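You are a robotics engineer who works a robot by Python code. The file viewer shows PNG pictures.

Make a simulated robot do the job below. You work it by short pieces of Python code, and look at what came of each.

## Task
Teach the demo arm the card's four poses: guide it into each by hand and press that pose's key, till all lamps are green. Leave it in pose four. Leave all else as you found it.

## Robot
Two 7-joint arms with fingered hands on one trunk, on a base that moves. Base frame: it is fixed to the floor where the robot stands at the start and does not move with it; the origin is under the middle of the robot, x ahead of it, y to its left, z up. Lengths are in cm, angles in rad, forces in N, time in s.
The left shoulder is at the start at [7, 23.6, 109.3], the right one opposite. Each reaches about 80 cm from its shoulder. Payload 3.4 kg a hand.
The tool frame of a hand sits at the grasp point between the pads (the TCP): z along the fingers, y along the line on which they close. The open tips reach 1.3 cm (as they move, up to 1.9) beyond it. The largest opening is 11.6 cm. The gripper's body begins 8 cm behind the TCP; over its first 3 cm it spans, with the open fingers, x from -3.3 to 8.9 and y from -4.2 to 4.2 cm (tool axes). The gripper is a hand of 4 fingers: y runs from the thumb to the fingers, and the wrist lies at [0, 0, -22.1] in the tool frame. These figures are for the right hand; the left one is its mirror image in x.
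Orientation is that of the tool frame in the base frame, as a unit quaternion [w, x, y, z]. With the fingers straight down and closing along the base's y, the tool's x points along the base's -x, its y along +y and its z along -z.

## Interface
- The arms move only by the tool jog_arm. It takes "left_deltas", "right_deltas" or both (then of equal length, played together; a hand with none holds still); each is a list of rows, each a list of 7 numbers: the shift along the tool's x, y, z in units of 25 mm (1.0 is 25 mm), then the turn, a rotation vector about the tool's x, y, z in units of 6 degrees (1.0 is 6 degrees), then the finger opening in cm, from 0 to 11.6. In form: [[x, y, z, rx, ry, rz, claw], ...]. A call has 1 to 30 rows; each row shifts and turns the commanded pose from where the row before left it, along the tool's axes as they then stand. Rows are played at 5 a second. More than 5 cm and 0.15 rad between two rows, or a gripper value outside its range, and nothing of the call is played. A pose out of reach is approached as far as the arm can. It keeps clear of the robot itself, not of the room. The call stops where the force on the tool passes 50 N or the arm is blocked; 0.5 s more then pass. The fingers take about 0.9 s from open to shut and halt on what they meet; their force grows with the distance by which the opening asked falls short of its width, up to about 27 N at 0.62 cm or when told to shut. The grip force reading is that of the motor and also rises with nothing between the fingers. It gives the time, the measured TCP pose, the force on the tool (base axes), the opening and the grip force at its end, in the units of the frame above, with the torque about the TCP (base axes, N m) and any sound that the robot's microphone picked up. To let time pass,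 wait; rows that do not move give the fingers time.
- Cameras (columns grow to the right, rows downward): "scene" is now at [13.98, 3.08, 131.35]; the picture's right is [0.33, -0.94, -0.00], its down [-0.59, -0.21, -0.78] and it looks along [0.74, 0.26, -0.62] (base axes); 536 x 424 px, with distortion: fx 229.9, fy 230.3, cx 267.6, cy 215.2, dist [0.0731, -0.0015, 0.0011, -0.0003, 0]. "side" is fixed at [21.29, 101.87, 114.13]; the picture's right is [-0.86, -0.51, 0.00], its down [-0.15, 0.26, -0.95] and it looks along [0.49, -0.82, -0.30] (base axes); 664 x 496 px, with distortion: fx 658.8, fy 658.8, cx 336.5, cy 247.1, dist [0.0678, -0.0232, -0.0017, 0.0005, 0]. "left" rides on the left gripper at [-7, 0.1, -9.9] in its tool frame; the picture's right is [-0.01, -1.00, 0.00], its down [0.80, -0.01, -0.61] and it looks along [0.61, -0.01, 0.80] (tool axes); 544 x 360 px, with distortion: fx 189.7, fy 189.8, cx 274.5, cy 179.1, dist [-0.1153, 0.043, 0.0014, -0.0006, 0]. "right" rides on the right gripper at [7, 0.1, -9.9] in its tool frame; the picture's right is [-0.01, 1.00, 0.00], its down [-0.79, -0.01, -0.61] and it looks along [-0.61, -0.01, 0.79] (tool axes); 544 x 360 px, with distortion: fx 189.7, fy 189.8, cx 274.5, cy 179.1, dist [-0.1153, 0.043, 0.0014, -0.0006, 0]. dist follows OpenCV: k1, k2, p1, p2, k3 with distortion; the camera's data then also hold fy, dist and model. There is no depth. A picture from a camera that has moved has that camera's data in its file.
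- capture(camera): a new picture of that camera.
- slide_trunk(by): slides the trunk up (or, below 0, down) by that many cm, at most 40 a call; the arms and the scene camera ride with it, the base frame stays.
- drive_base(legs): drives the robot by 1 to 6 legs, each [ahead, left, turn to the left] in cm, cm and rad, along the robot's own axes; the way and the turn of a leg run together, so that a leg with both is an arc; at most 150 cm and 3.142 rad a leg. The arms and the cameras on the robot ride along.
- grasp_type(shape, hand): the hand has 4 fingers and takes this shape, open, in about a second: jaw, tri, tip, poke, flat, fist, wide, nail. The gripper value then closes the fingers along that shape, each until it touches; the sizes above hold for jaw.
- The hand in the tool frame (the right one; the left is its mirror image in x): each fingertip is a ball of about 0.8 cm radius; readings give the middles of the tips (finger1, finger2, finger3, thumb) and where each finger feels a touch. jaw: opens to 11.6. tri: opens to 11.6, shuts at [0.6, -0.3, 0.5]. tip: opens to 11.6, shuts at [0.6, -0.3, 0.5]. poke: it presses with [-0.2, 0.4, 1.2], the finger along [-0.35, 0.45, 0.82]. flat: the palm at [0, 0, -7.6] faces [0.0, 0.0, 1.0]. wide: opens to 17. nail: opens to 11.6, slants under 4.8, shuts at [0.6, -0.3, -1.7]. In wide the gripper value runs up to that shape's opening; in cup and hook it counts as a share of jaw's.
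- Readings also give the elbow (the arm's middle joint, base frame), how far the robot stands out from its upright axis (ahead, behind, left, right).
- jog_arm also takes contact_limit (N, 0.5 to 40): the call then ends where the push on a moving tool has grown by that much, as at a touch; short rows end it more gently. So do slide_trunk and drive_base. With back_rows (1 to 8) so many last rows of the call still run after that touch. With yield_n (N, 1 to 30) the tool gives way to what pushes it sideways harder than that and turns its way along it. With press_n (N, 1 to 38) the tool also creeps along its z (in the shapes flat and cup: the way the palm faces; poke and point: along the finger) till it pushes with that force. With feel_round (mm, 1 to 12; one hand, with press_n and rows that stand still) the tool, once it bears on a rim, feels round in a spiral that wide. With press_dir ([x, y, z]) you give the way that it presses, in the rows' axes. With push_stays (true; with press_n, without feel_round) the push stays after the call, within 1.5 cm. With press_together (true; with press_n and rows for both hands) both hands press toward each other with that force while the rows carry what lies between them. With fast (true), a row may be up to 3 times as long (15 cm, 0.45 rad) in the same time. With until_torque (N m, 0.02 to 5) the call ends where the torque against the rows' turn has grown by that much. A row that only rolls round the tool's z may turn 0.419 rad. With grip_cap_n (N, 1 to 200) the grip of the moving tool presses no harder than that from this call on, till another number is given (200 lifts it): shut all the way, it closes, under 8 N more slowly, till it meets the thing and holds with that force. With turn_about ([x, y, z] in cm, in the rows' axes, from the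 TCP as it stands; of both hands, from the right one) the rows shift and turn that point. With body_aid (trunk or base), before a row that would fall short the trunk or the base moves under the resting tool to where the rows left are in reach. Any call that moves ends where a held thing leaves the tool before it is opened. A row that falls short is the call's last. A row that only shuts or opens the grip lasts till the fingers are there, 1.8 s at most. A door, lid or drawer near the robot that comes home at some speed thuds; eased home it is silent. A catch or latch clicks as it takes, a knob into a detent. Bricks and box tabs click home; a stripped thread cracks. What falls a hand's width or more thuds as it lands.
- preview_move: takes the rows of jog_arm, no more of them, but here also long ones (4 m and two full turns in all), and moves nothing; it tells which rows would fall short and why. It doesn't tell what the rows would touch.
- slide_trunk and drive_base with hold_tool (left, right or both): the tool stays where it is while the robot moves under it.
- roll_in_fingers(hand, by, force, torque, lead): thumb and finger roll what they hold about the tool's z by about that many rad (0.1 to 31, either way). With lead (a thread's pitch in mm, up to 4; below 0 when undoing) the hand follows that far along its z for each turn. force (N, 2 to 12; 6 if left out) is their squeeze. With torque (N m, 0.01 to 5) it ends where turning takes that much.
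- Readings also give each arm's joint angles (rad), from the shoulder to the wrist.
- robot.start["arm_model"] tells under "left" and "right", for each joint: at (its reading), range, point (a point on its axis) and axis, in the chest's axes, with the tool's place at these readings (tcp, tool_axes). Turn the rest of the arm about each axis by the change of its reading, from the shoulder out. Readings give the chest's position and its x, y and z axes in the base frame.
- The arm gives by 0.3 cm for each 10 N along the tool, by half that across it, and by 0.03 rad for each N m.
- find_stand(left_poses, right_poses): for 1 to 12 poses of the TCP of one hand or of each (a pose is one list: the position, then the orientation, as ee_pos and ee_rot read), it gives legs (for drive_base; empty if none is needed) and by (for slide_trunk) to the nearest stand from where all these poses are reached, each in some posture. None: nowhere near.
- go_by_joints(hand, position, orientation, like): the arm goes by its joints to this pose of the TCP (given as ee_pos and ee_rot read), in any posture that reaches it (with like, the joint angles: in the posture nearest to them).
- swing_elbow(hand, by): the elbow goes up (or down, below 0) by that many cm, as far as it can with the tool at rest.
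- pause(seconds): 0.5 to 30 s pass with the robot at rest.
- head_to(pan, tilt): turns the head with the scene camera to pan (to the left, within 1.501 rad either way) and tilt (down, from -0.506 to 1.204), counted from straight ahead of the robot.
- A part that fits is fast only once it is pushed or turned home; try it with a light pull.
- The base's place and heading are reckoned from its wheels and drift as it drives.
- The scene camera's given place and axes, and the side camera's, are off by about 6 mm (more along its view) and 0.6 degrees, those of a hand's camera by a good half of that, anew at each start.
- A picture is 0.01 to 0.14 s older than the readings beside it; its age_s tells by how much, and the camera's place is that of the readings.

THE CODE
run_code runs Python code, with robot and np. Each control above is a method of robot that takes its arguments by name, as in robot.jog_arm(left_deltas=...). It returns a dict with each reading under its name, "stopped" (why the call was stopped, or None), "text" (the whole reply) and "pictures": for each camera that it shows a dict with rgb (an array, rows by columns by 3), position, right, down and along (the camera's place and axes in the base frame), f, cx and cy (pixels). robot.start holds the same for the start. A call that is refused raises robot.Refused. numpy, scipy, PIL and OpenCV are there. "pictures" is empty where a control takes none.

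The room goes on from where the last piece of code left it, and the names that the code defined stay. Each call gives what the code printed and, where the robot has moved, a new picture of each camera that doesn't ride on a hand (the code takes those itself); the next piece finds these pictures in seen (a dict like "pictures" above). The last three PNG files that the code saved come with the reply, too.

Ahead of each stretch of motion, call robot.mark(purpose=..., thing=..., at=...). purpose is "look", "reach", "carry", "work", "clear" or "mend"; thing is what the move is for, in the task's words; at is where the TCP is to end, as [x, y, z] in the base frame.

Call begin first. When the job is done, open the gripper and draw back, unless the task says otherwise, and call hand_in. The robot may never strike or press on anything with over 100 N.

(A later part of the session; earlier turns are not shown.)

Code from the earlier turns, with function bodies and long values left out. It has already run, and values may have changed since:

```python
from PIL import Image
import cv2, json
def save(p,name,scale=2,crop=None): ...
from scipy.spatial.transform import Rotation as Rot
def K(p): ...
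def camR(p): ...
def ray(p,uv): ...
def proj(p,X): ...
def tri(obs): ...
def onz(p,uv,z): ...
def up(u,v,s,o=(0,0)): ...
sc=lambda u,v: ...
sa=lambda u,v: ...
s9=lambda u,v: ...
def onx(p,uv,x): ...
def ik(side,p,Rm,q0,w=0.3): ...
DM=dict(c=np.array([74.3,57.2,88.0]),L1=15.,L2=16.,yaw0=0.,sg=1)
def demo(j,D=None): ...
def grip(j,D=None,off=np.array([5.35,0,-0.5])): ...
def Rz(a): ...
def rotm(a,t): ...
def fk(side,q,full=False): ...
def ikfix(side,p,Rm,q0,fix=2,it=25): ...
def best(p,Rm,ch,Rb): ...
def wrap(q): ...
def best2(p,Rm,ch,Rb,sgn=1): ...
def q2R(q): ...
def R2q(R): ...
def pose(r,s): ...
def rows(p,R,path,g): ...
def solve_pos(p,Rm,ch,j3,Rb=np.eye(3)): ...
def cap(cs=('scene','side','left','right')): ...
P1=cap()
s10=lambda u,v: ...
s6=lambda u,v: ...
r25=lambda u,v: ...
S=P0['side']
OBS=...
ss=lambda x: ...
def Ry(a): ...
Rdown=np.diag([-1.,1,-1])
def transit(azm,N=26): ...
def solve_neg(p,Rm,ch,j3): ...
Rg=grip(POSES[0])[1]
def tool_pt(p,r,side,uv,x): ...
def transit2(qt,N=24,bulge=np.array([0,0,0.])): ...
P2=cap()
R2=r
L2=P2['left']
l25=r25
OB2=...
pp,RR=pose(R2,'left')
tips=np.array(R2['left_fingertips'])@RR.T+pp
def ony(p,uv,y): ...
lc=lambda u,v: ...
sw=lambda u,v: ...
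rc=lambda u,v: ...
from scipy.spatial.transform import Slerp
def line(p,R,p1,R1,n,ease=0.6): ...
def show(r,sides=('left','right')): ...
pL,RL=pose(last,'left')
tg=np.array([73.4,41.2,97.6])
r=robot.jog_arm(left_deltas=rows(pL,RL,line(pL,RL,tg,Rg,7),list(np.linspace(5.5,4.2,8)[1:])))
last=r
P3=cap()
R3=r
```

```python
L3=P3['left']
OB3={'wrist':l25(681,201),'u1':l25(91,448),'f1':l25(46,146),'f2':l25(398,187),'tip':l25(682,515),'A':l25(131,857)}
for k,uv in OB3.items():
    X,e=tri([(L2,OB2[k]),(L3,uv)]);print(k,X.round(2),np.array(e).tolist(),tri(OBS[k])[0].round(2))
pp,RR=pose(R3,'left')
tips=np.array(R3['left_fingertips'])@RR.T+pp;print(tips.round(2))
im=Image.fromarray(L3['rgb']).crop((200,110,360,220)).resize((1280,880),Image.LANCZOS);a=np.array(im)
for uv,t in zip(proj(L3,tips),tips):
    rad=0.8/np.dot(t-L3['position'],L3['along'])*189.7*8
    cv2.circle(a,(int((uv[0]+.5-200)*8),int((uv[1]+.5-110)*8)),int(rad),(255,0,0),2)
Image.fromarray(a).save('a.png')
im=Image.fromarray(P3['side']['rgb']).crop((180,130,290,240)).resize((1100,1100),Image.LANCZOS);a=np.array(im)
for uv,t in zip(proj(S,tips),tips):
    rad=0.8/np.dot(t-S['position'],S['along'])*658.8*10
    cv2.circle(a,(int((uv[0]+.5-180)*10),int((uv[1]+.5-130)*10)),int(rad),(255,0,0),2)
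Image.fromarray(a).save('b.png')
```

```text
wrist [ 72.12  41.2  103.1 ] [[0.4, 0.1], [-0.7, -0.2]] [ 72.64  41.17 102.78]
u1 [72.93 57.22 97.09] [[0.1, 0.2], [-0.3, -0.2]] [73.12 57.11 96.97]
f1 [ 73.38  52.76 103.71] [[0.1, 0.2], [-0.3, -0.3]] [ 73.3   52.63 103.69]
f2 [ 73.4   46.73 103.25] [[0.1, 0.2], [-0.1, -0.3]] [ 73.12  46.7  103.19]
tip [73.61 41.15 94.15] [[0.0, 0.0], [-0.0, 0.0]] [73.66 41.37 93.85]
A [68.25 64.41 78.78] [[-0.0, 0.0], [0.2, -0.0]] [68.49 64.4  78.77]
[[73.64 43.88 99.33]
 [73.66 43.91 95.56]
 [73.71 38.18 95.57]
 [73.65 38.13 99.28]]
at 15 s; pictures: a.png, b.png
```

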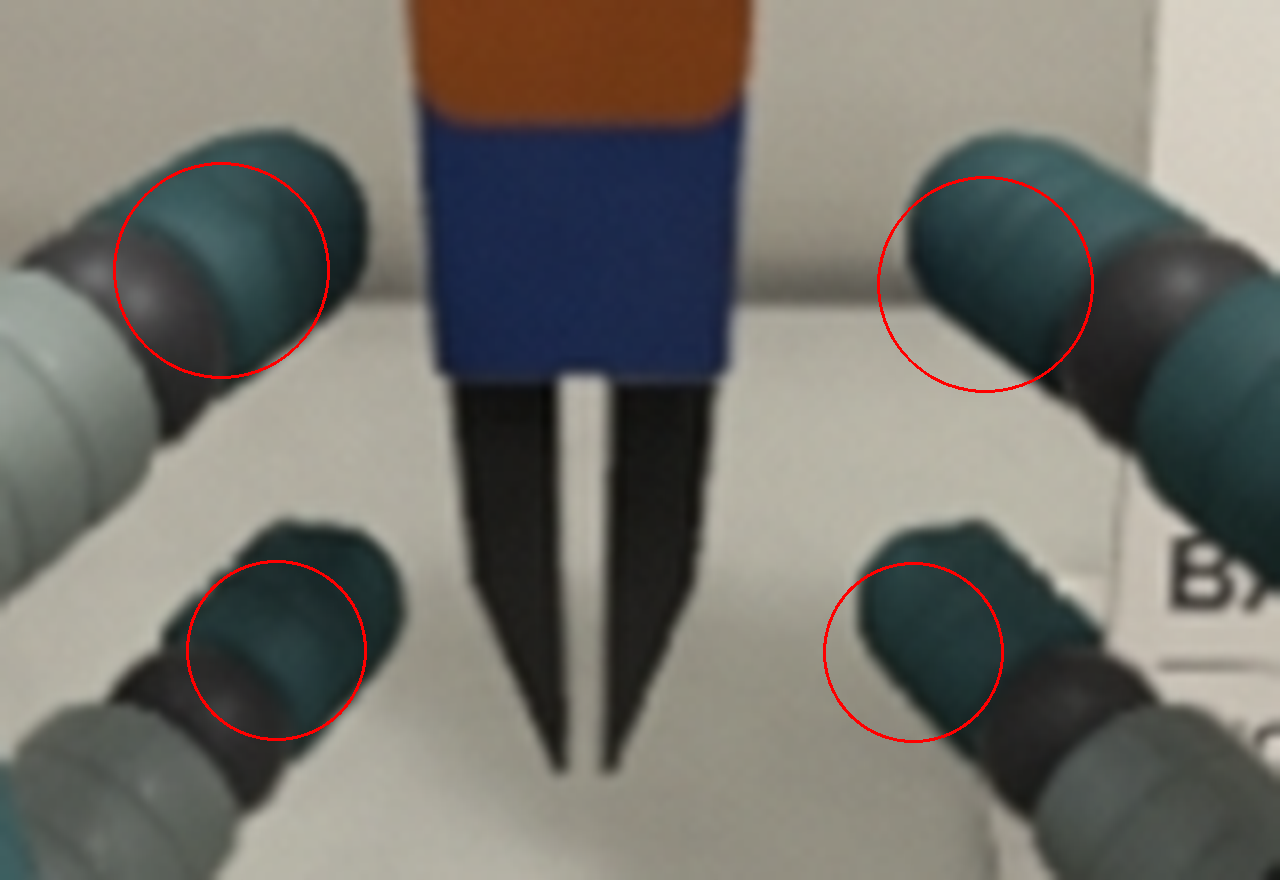

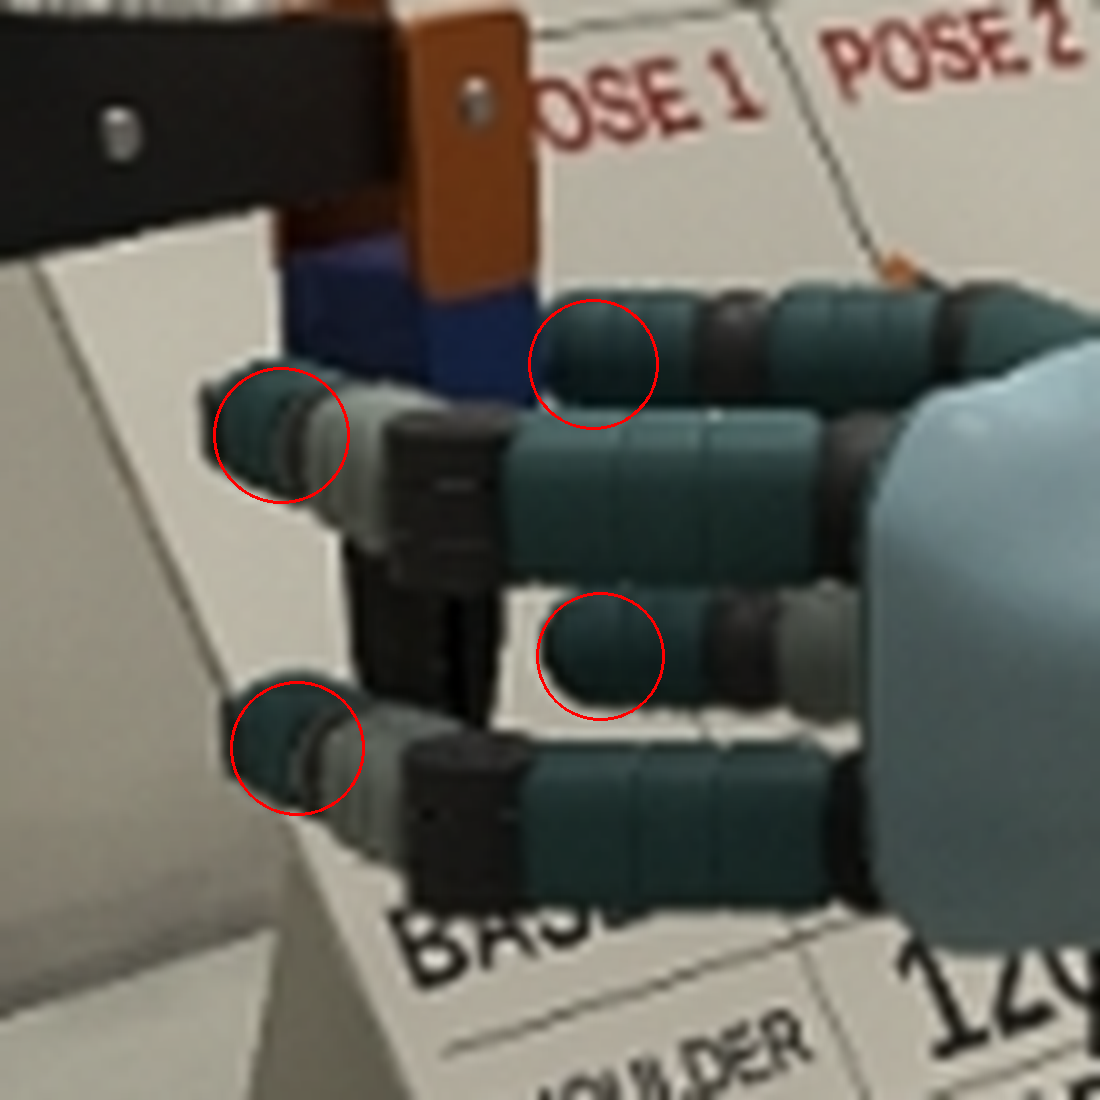

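```python
DM['c']=np.array([73.75,57.45,87.8])
pL,RL=pose(last,'left')
tg=pL+np.array([0.03,0.42,0.08])
robot.mark(purpose="reach",thing="demo arm's claw",at=tg.round(1).tolist())
r=robot.jog_arm(left_deltas=rows(pL,RL,[(tg,RL)]*5,[3.4,2.6,1.6,0,0]));last=r;show(r,['left']);print(r['text'])
P4=cap();R4=r
save(P4['left'],'a.png',2.5)
save(P4['side'],'b.png',8,(180,115,330,240))
def disp(P,name='d.png'):
    a=Image.fromarray(P['scene']['rgb']).crop((305,305,430,424)).resize((750,714),Image.LANCZOS)
    b=Image.fromarray(P['right']['rgb']).rotate(180).resize((1088,720),Image.LANCZOS)
    im=Image.new('RGB',(750+1088,720));im.paste(a,(0,0));im.paste(b,(750,0));im.save(name)
disp(P4)
```

```text
stopped None t 16.4
left [73.43, 41.4, 97.49] [0.707, -0.002, 0.707, 0.001] F [0.6, 0.0, -0.6] M [-0.02, 0.05, 0.02] w 2.2 gf 27.3 
   tips [[-1.92, 1.48, 0.42], [1.88, 1.24, 0.26], [1.85, -1.4, 0.29], [-1.89, -1.63, 0.28]] q [0.855, 0.766, -1.663, 1.717, -0.86, -1.189, -2.635]
  > left_touch: [[-1.91, 1.08, 0.4], [1.7, 0.82, 0.17], [1.67, -0.83, 0.33], [-1.89, -1.14, 0.29]]
time: 16.4
left_ee_pos: [73.43, 41.4, 97.49]
left_ee_rot: [0.707, -0.002, 0.707, 0.001]
left_contact_force: [0.6, 0.0, -0.6]
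left_mean force: [0.23, 0.47, -0.25]
left_moment: [-0.02, 0.05, 0.02]
left_grip_width: 2.2
left_grip_force: 27.3
left_shape: jaw
left_fingertips: [[-1.92, 1.48, 0.42], [1.88, 1.24, 0.26], [1.85, -1.4, 0.29], [-1.89, -1.63, 0.28]]
left_touch: [[-1.91, 1.08, 0.4], [1.7, 0.82, 0.17], [1.67, -0.83, 0.33], [-1.89, -1.14, 0.29]]
left_joint angles: [0.855, 0.766, -1.663, 1.717, -0.86, -1.189, -2.635]
left_elbow: [37.72, 64.26, 113.01]
right_ee_pos: [69.25, 7.43, 114.18]
right_ee_rot: [-0.002, -0.001, 1.0, -0.001]
right_contact_force: [0.3, -1.2, 0.0]
right_mean force: [0.35, 0.04, 0.22]
right_moment: [0.04, -0.01, -0.02]
right_grip_width: 0.0
right_grip_force: 0.0
right_shape: poke
right_fingertips: [[1.9, 1.3, -2.05], [-1.93, 1.24, -2.11], [-1.94, -1.26, -2.09], [0.14, 0.13, 0.66]]
right_joint angles: [1.497, 0.518, -1.157, 1.354, -1.723, 1.922, 2.367]
right_elbow: [46.76, -11.25, 126.73]
left joints allow a turn about the tool's z of: [0.698, -6.283]
trunk travel left (down, up): [-77.9, 16.1]
robot x, y, heading: [14.56, 23.74, 0.002]
stands out: [60.3, 26.3, 47.2, 42.4]
chest position: [15.1, 23.73, 127.15]
chest axes: [[1.0, 0.0032, -0.0033], [-0.0032, 1.0, -0.0003], [0.0033, 0.0003, 1.0]]
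head pan, tilt: [0.339, 0.668]
at 16 s; pictures: scene, side, a.png, b.png, d.png
```

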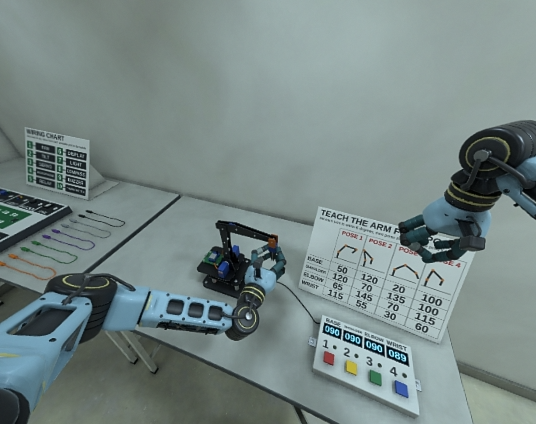

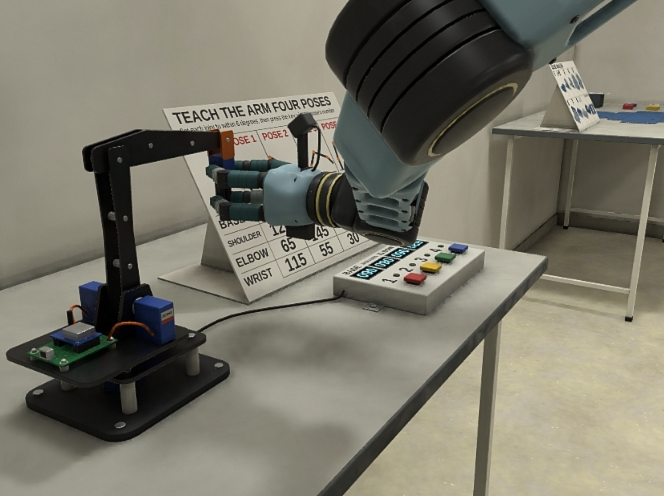

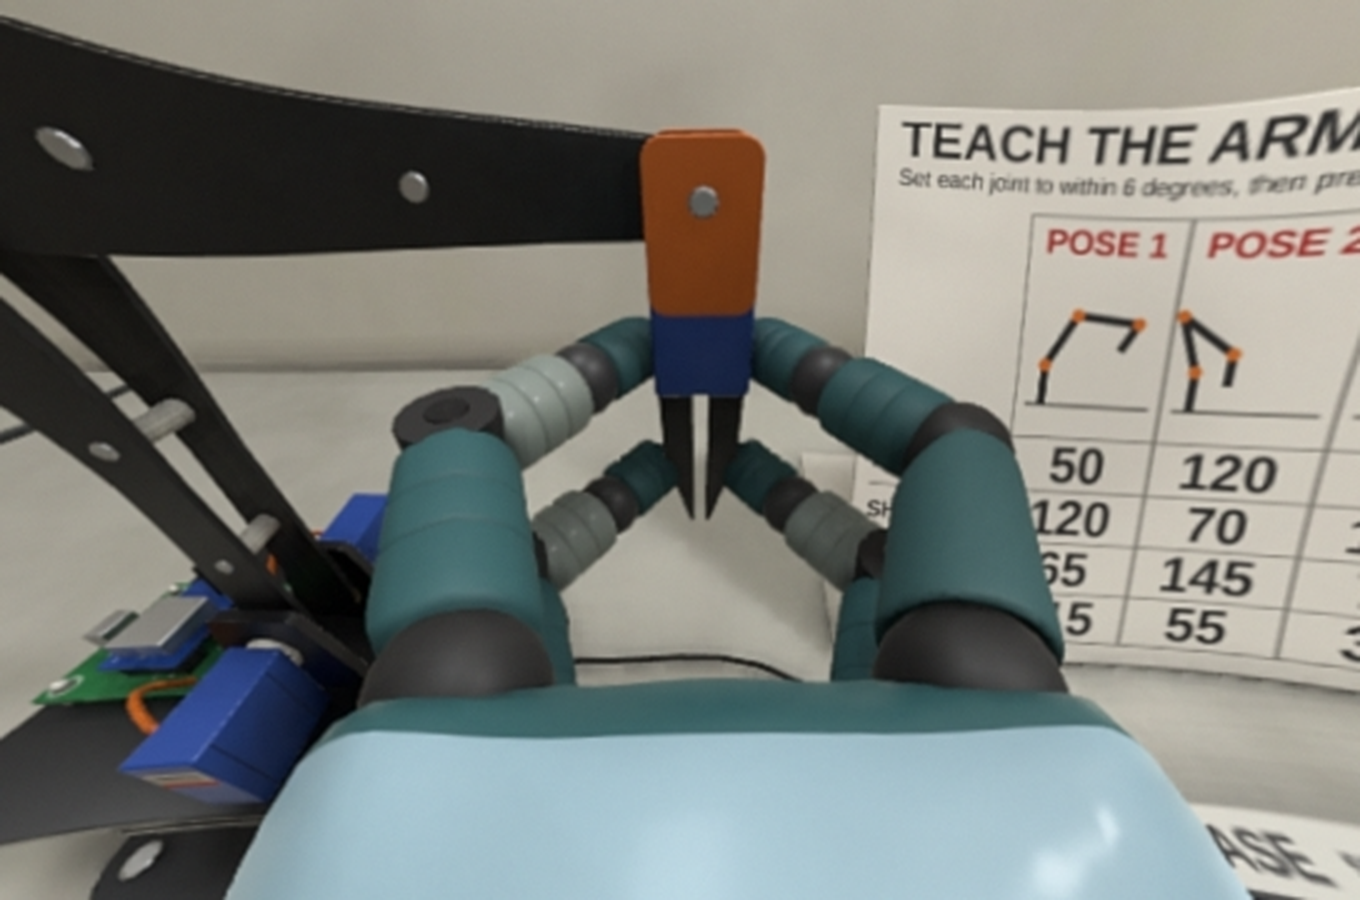

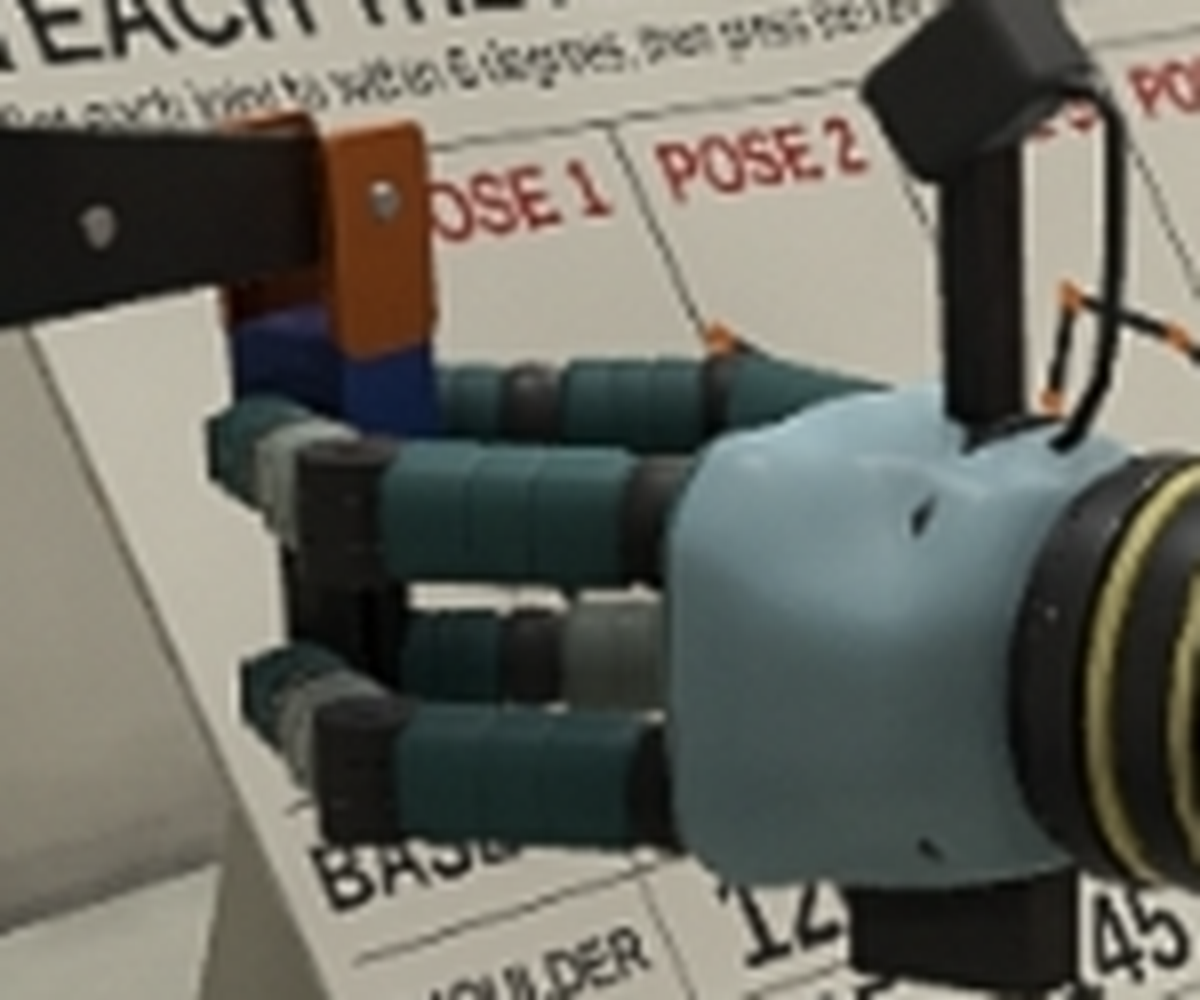

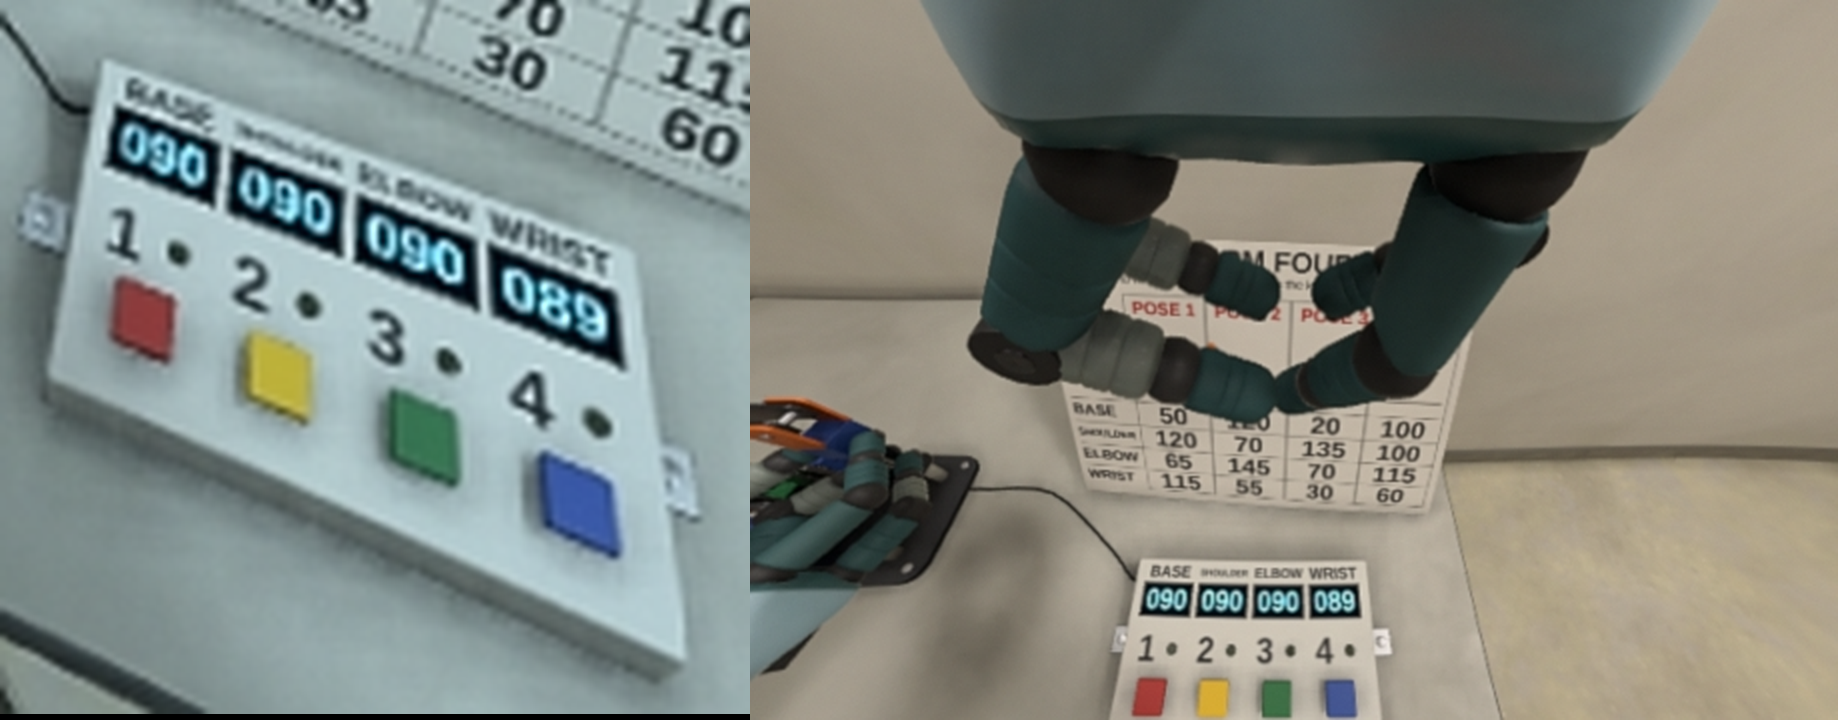

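```python
def calib(r,j):
    p,R=pose(r,'left');E,W,Rm=demo(j);return Rm.T@(p-W),Rm.T@R
OFF,ROFF=calib(last,[90,90,90,89.3]);print(OFF,Rot.from_matrix(ROFF).as_rotvec())
def tool(j):
    E,W,Rm=demo(j);return W+Rm@OFF,Rm@ROFF
def jpath(a,b,n,ease=0.7):
    a=np.array(a,float);b=np.array(b,float)
    return [tool(a+(b-a)*((1-ease)*t+ease*ss(t))) for t in np.linspace(0,1,n+1)[1:]]
jc=np.array([90,90,90,89.3]);T1=np.array([50,120,65,114.])
jn=jc+(T1-jc)*0.33
pL,RL=pose(last,'left')
path=jpath(jc,jn,7)
robot.mark(purpose="work",thing="demo arm into pose 1",at=tool(T1)[0].round(1).tolist())
r=robot.jog_arm(left_deltas=rows(pL,RL,path,0));last=r;show(r,['left']);print('expected',jn.round(1),path[-1][0].round(2))
cmdL=path[-1]
P5=cap();R5=r
save(P5['left'],'a.png',2);disp(P5)
```

```text
[ 5.31021456  0.01487601 -0.32      ] [-4.24321551e-03 -2.59206509e-05  1.08028616e-02]
stopped None t 18.4
left [69.36, 40.41, 96.98] [0.705, 0.138, 0.695, -0.023] F [1.2, 2.7, 0.5] M [-0.14, 0.04, 0.07] w 2.19 gf 27.5 
   tips [[-1.92, 1.48, 0.42], [1.94, 1.22, 0.23], [1.85, -1.4, 0.29], [-1.96, -1.57, 0.14]] q [0.876, 0.916, -1.77, 1.833, -1.065, -1.044, -2.653]
  > left_touch: [[-1.95, 1.13, 0.35], [1.74, 0.73, 0.3], [1.7, -0.98, 0.3], [-1.88, -1.09, 0.36]]
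expected [76.8 99.9 81.8 97.5] [69.39 40.27 96.87]
at 18 s; pictures: scene, side, a.png, d.png
```

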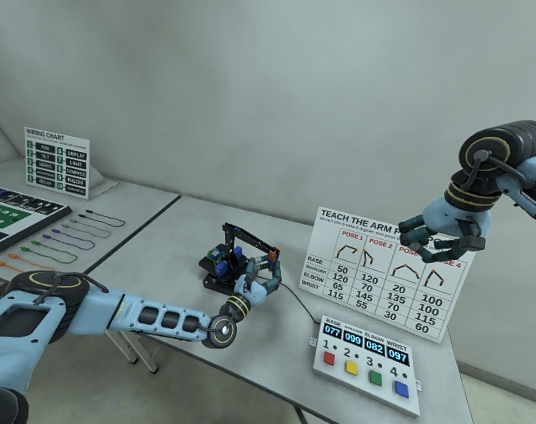

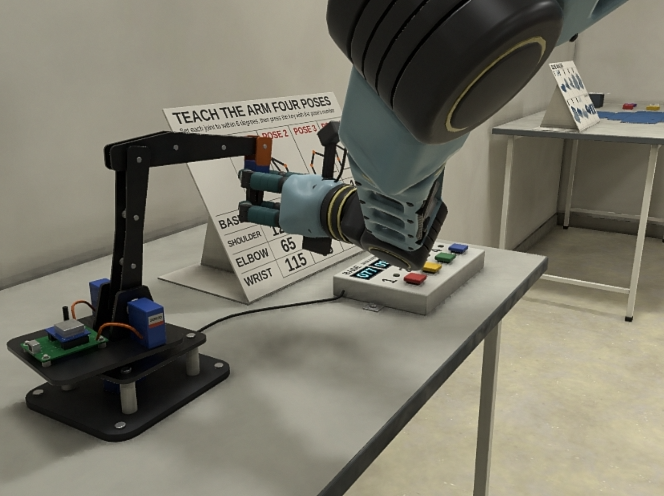

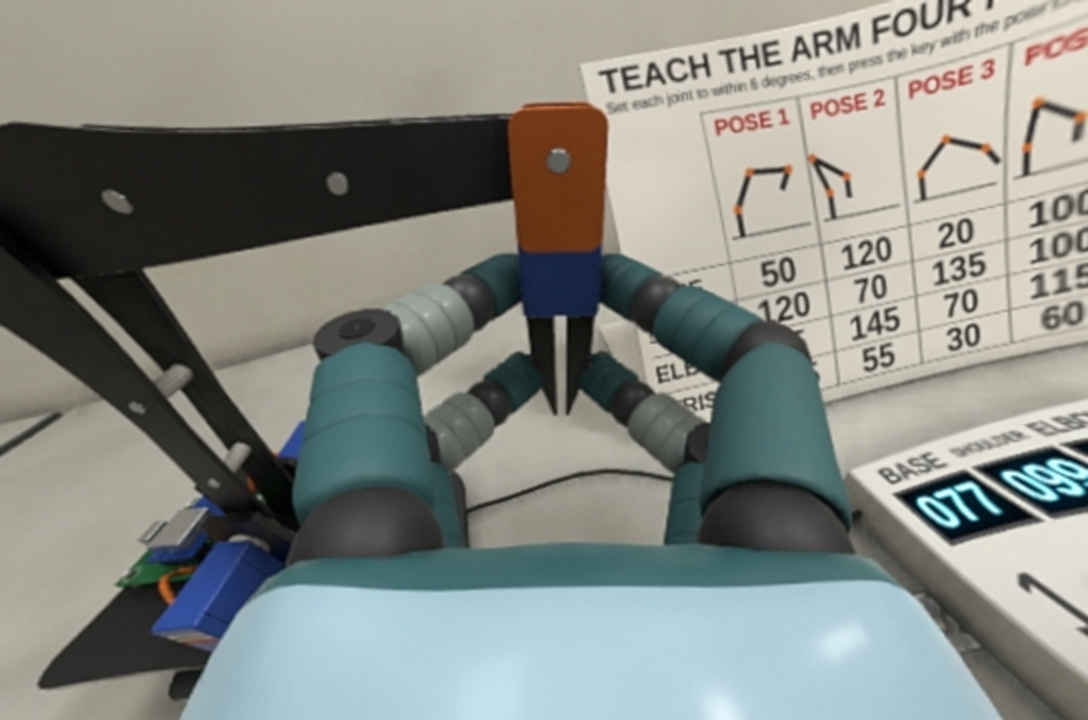

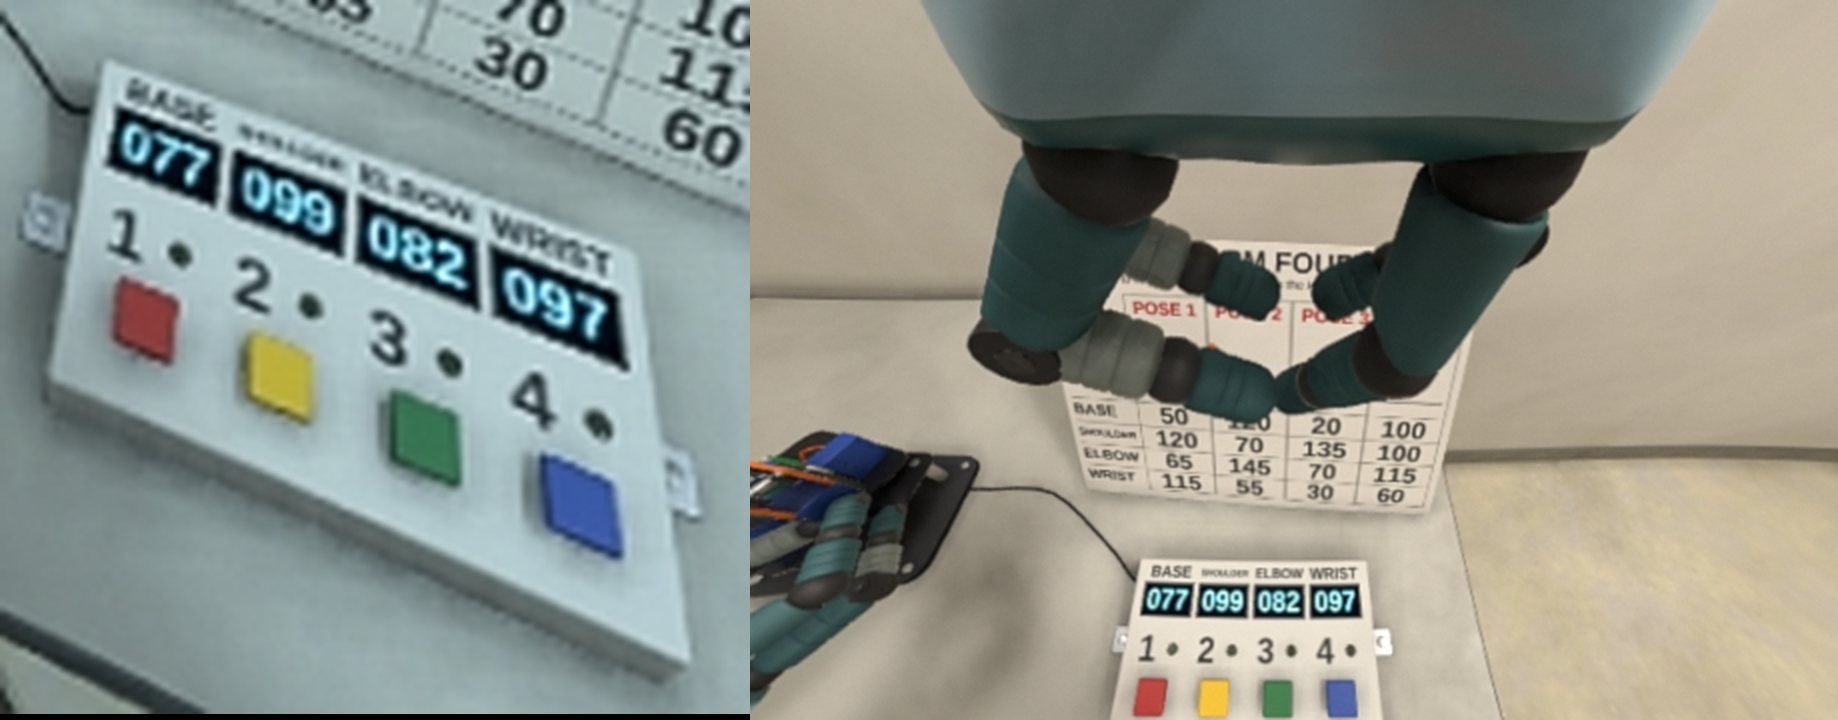

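```python
jc=jn
path=jpath(jc,T1,14)
pR,RR_=pose(last,'right')
hov=np.array([63.0,19.0,92.0])
pathR=line(pR,RR_,hov,Rdown,14)
rl=rows(*cmdL,path,0);rr=rows(pR,RR_,pathR,0)
pv=robot.preview_move(left_deltas=rl,right_deltas=rr)['text'];print(pv)
assert 'short' not in pv
robot.mark(purpose="work",thing="demo arm into pose 1",at=tool(T1)[0].round(1).tolist())
r=robot.jog_arm(left_deltas=rl,right_deltas=rr);last=r;show(r);print('expected',T1,path[-1][0].round(2))
cmdL=path[-1];jc=T1
P6=cap();R6=r
save(P6['left'],'a.png',2);disp(P6)
```

```text
every row is in reach
left fingertips at the last pose, as now bent (base frame): [[60.6, 41.9, 97.3], [61.6, 43.2, 93.8], [60.1, 41.5, 92.6], [58.7, 40.0, 95.8]]
right fingertips at the last pose, as now bent (base frame): [[61.0, 20.4, 94.1], [64.8, 20.3, 94.1], [64.8, 17.8, 94.1], [62.8, 19.2, 91.4]]
stopped None t 22.4
left [60.2, 41.77, 94.94] [0.705, 0.402, 0.581, -0.065] F [2.4, 3.0, 0.3] M [-0.14, 0.11, 0.06] w 2.19 gf 26.7 
   tips [[-1.92, 1.48, 0.42], [1.94, 1.22, 0.23], [1.85, -1.4, 0.29], [-1.85, -1.54, 0.26]] q [0.956, 1.169, -2.012, 1.84, -1.819, -0.888, -2.389]
right [62.88, 19.07, 91.93] [-0.001, -0.001, 1.0, -0.001] F [0.3, 0.6, -0.5] M [-0.01, -0.01, -0.04] w 0.0 gf 0.0 
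   tips [[1.9, 1.3, -2.05], [-1.93, 1.24, -2.11], [-1.94, -1.26, -2.09], [0.14, 0.13, 0.66]] q [1.194, 0.36, -1.478, 1.466, -1.92, 1.491, 2.676]
  > left_touch: [[-1.88, 1.09, 0.3], [1.7, 0.67, 0.33], [1.7, -1.0, 0.26], [-1.84, -1.05, 0.31]]
expected [ 50. 120.  65. 114.] [60.1  41.68 94.76]
at 22 s; pictures: scene, side, a.png, d.png
```

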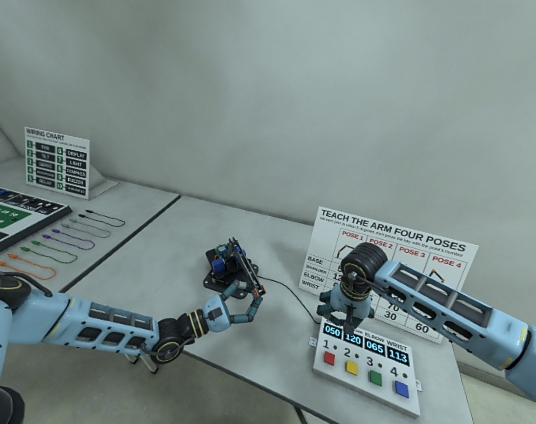

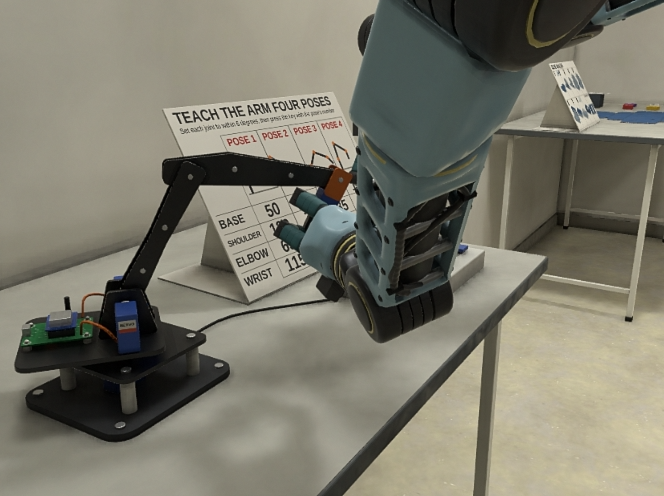

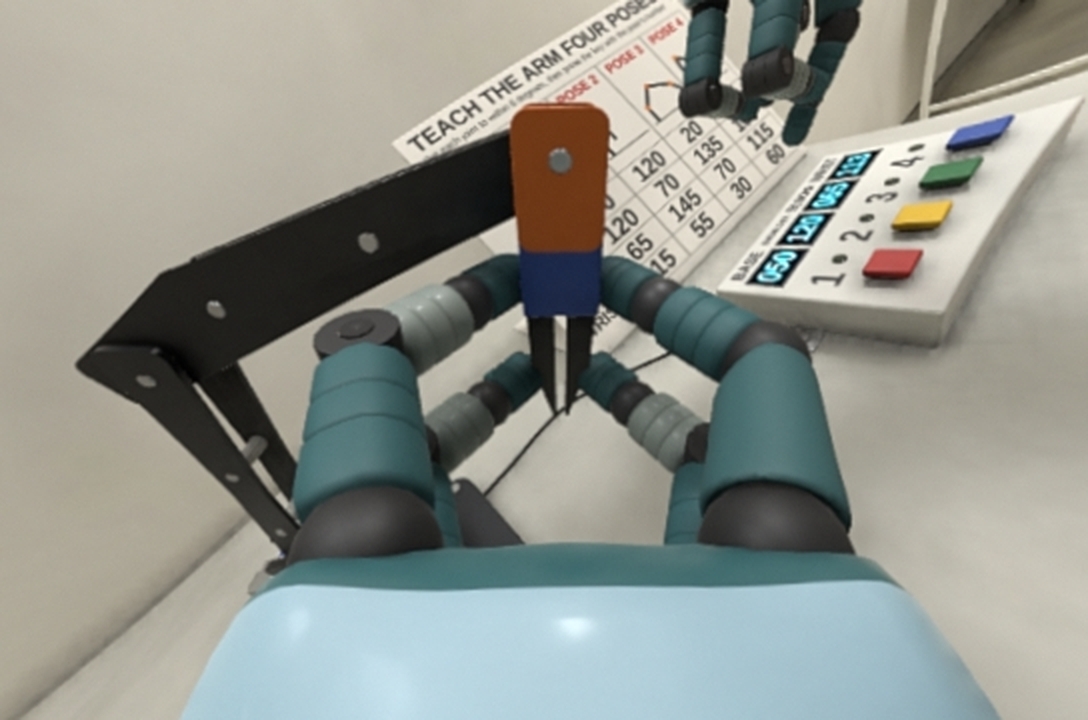

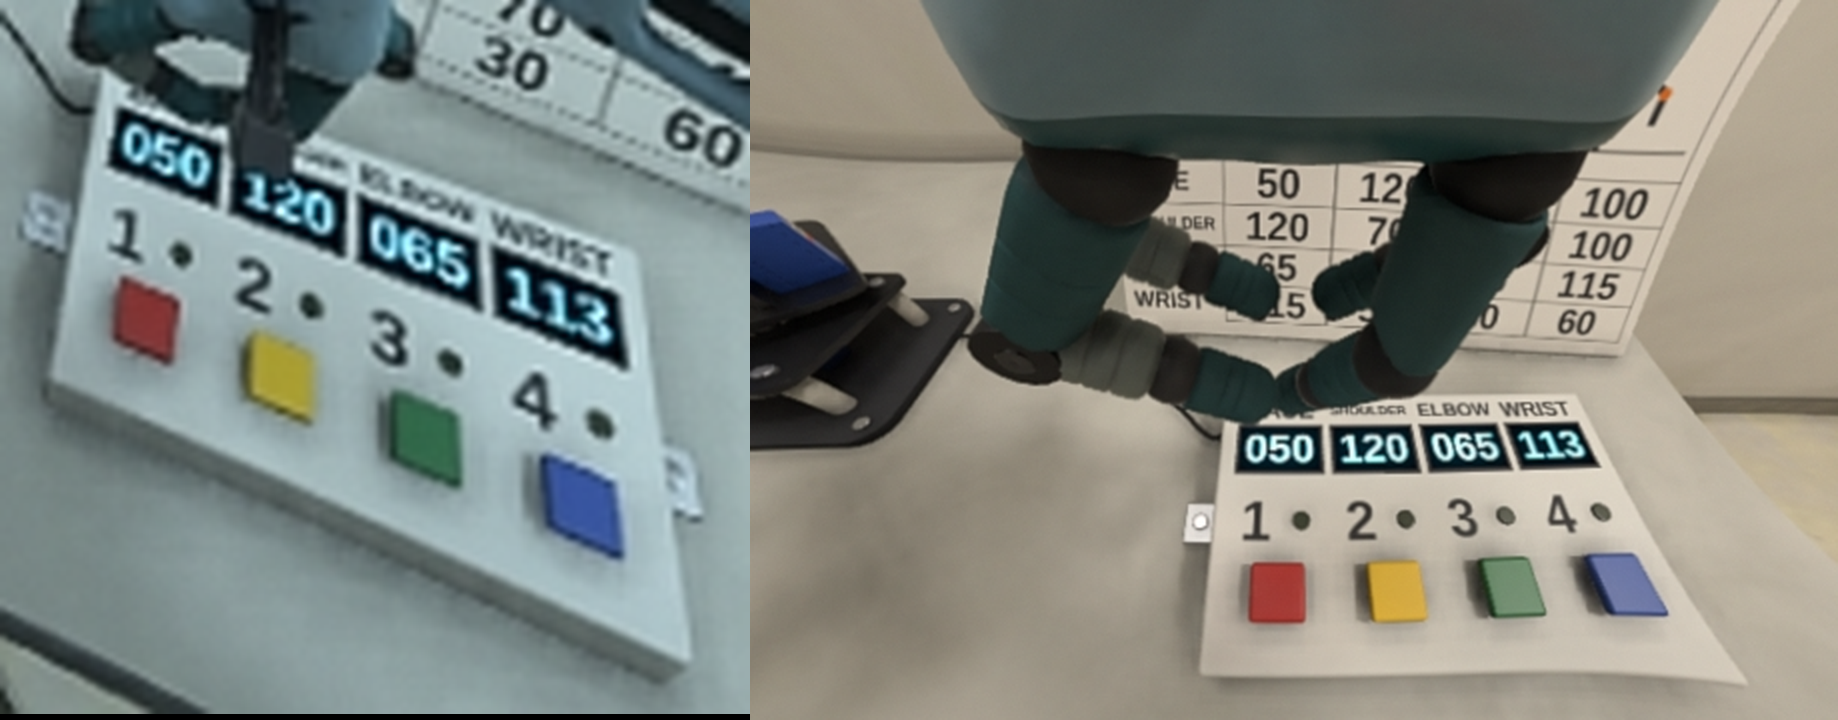

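```python
def rc2(u,v): 
    a=up(u-750,v,2);return np.array([543-a[0],359-a[1]])
kp={'red':(rc2(1278,590),up(893,260,2)),'yel':(rc2(1397,589),up(922,212,2)),'grn':(rc2(1513,585),up(952,170,2)),'blu':(rc2(1628,583),up(981,130,2))}
KEY={}
for k,(a,b) in kp.items():
    X,e=tri([(P6['right'],a),(P6['left'],b),OBS[k][1]]);KEY[k]=X
    print(k,X.round(2),np.array(e).tolist(),tri([(P6['right'],a),OBS[k][1]])[0].round(2),onz(P6['right'],a,81.65).round(2))
pp,RR=pose(R6,'right');tips=np.array(R6['right_fingertips'])@RR.T+pp;print(tips.round(2))
a=np.array(Image.fromarray(P6['right']['rgb']).crop((200,110,360,220)).resize((1280,880),Image.LANCZOS))
for uv,t in zip(proj(P6['right'],tips),tips):
    rad=0.75/np.dot(t-P6['right']['position'],P6['right']['along'])*189.7*8
    cv2.circle(a,(int((uv[0]+.5-200)*8),int((uv[1]+.5-110)*8)),int(rad),(255,0,0),2)
Image.fromarray(a).save('a.png')
```

```text
red [57.41 19.57 82.49] [[-0.1, -0.8], [-0.2, -0.1], [0.0, 0.3]] [57.43 19.54 82.67] [57.56 19.59 81.65]
yel [57.39 14.12 82.59] [[-1.2, -0.3], [-0.2, 0.3], [0.5, 0.1]] [57.39 14.11 82.26] [57.49 13.99 81.65]
grn [57.32  8.65 82.56] [[-1.8, -0.5], [-0.6, 0.6], [0.5, 0.0]] [57.33  8.6  82.21] [57.44  8.31 81.65]
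blu [57.26  3.19 82.61] [[-2.3, -0.2], [-0.5, 0.8], [0.5, -0.0]] [57.26  3.08 82.25] [57.35  2.6  81.65]
[[60.98 20.37 93.98]
 [64.81 20.32 94.03]
 [64.83 17.82 94.02]
 [62.74 19.2  91.27]]
at 22 s; pictures: a.png
```

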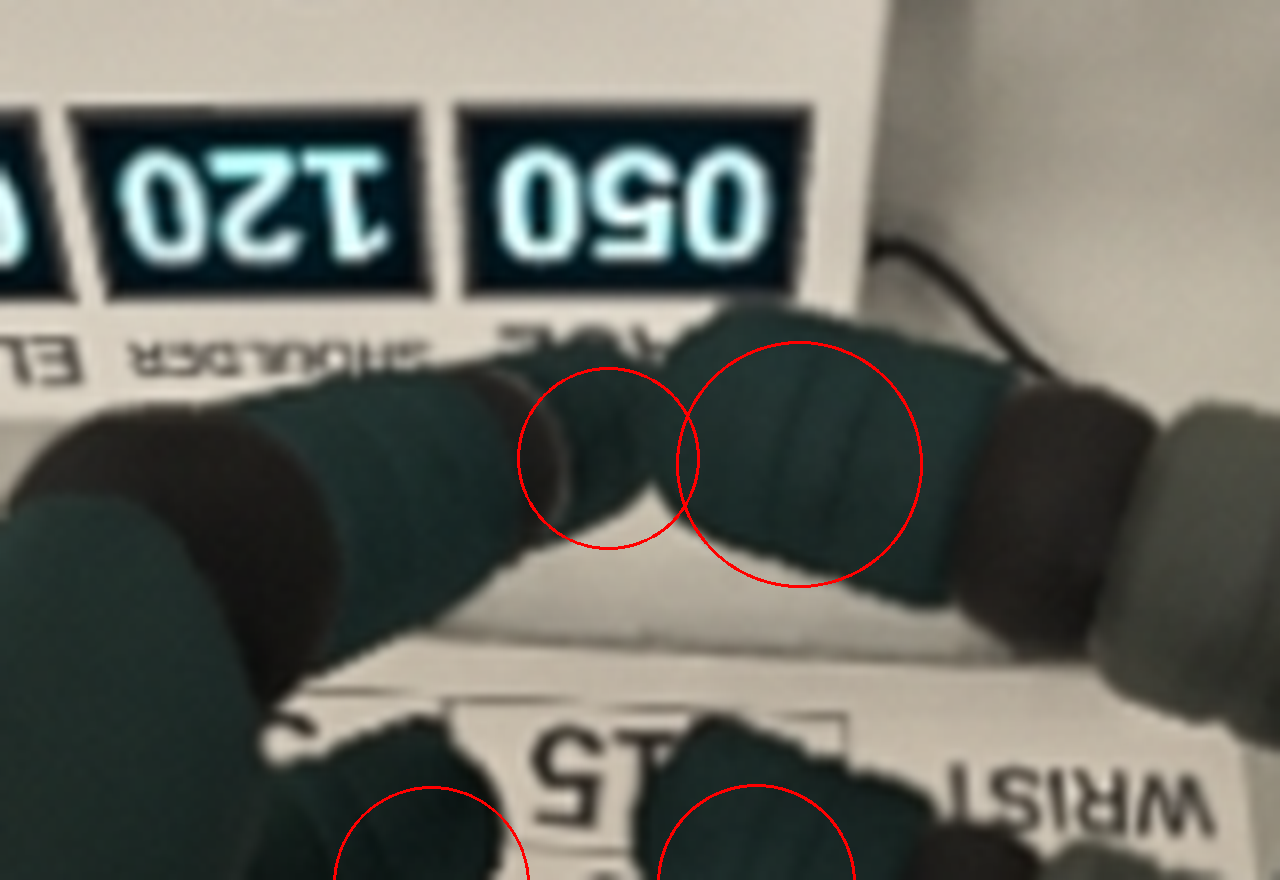

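```python
KY=[19.65,14.15,8.6,3.1];KX=57.75
def press(i,zapp=85.0,lim=6,n=13,dz=0.25,napp=7):
    global last
    pR,RR_=pose(last,'right')
    tg=np.array([KX+0.1,KY[i]-0.15,zapp])
    if napp:
        robot.mark(purpose="reach",thing=f"pose {i+1} key",at=tg.round(1).tolist())
        r=robot.jog_arm(right_deltas=rows(pR,RR_,line(pR,RR_,tg,Rdown,napp),0));last=r;print('above',r['right_ee_pos'],r['stopped'],r['right_contact_force'])
    robot.mark(purpose="work",thing=f"pose {i+1} key",at=[tg[0],tg[1],83.0])
    rw=[[0,0,dz/2.5,0,0,0,0]]*n+[[0,0,-0.4,0,0,0,0],[0,0,-0.6,0,0,0,0]]
    r=robot.jog_arm(right_deltas=rw,contact_limit=lim,back_rows=2);last=r
    return r
r=press(0);print(r['text'])
P7=cap();save(P7['left'],'a.png',2);disp(P7)
```

```text
above [57.78, 19.66, 85.04] None [-1.2, -0.2, -1.3]
time: 27.4
left_ee_pos: [60.21, 41.77, 94.97]
left_ee_rot: [0.705, 0.402, 0.581, -0.064]
left_contact_force: [0.6, 1.2, 1.1]
left_moment: [-0.06, 0.03, 0.04]
left_grip_width: 2.19
left_grip_force: 26.8
left_shape: jaw
left_fingertips: [[-1.92, 1.42, 0.4], [1.94, 1.22, 0.23], [1.85, -1.4, 0.29], [-1.9, -1.61, 0.39]]
left_touch: [[-1.94, 1.05, 0.29], [1.63, 0.81, 0.31], [1.75, -0.91, 0.32], [-1.83, -1.13, 0.26]]
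left_joint angles: [0.956, 1.169, -2.012, 1.838, -1.819, -0.89, -2.389]
left_elbow: [31.23, 71.53, 118.62]
right_ee_pos: [57.87, 19.5, 86.02]
right_ee_rot: [0.004, -0.001, 1.0, -0.001]
right_contact_force: [0.1, -0.5, 0.7]
right_moment: [-0.02, 0.01, 0.01]
right_grip_width: 0.0
right_grip_force: 0.0
right_shape: poke
right_fingertips: [[1.9, 1.3, -2.05], [-1.93, 1.24, -2.11], [-1.94, -1.26, -2.09], [0.14, 0.13, 0.66]]
right_joint angles: [1.072, 0.393, -1.553, 1.578, -2.046, 1.4, 2.793]
right_elbow: [44.82, -7.6, 114.7]
right joints allow a turn about the tool's z of: [0.698, -5.76]
a touch in row 9; it went on from row 14
trunk travel left (down, up): [-77.9, 16.1]
robot x, y, heading: [14.56, 23.74, 0.002]
stands out: [48.2, 26.3, 54.9, 37.3]
chest position: [14.97, 23.77, 127.18]
chest axes: [[1.0, 0.0032, -0.0026], [-0.0032, 1.0, -0.0012], [0.0026, 0.0013, 1.0]]
head pan, tilt: [0.339, 0.668]
heard: click
at 27 s; pictures: scene, side, a.png, d.png
```

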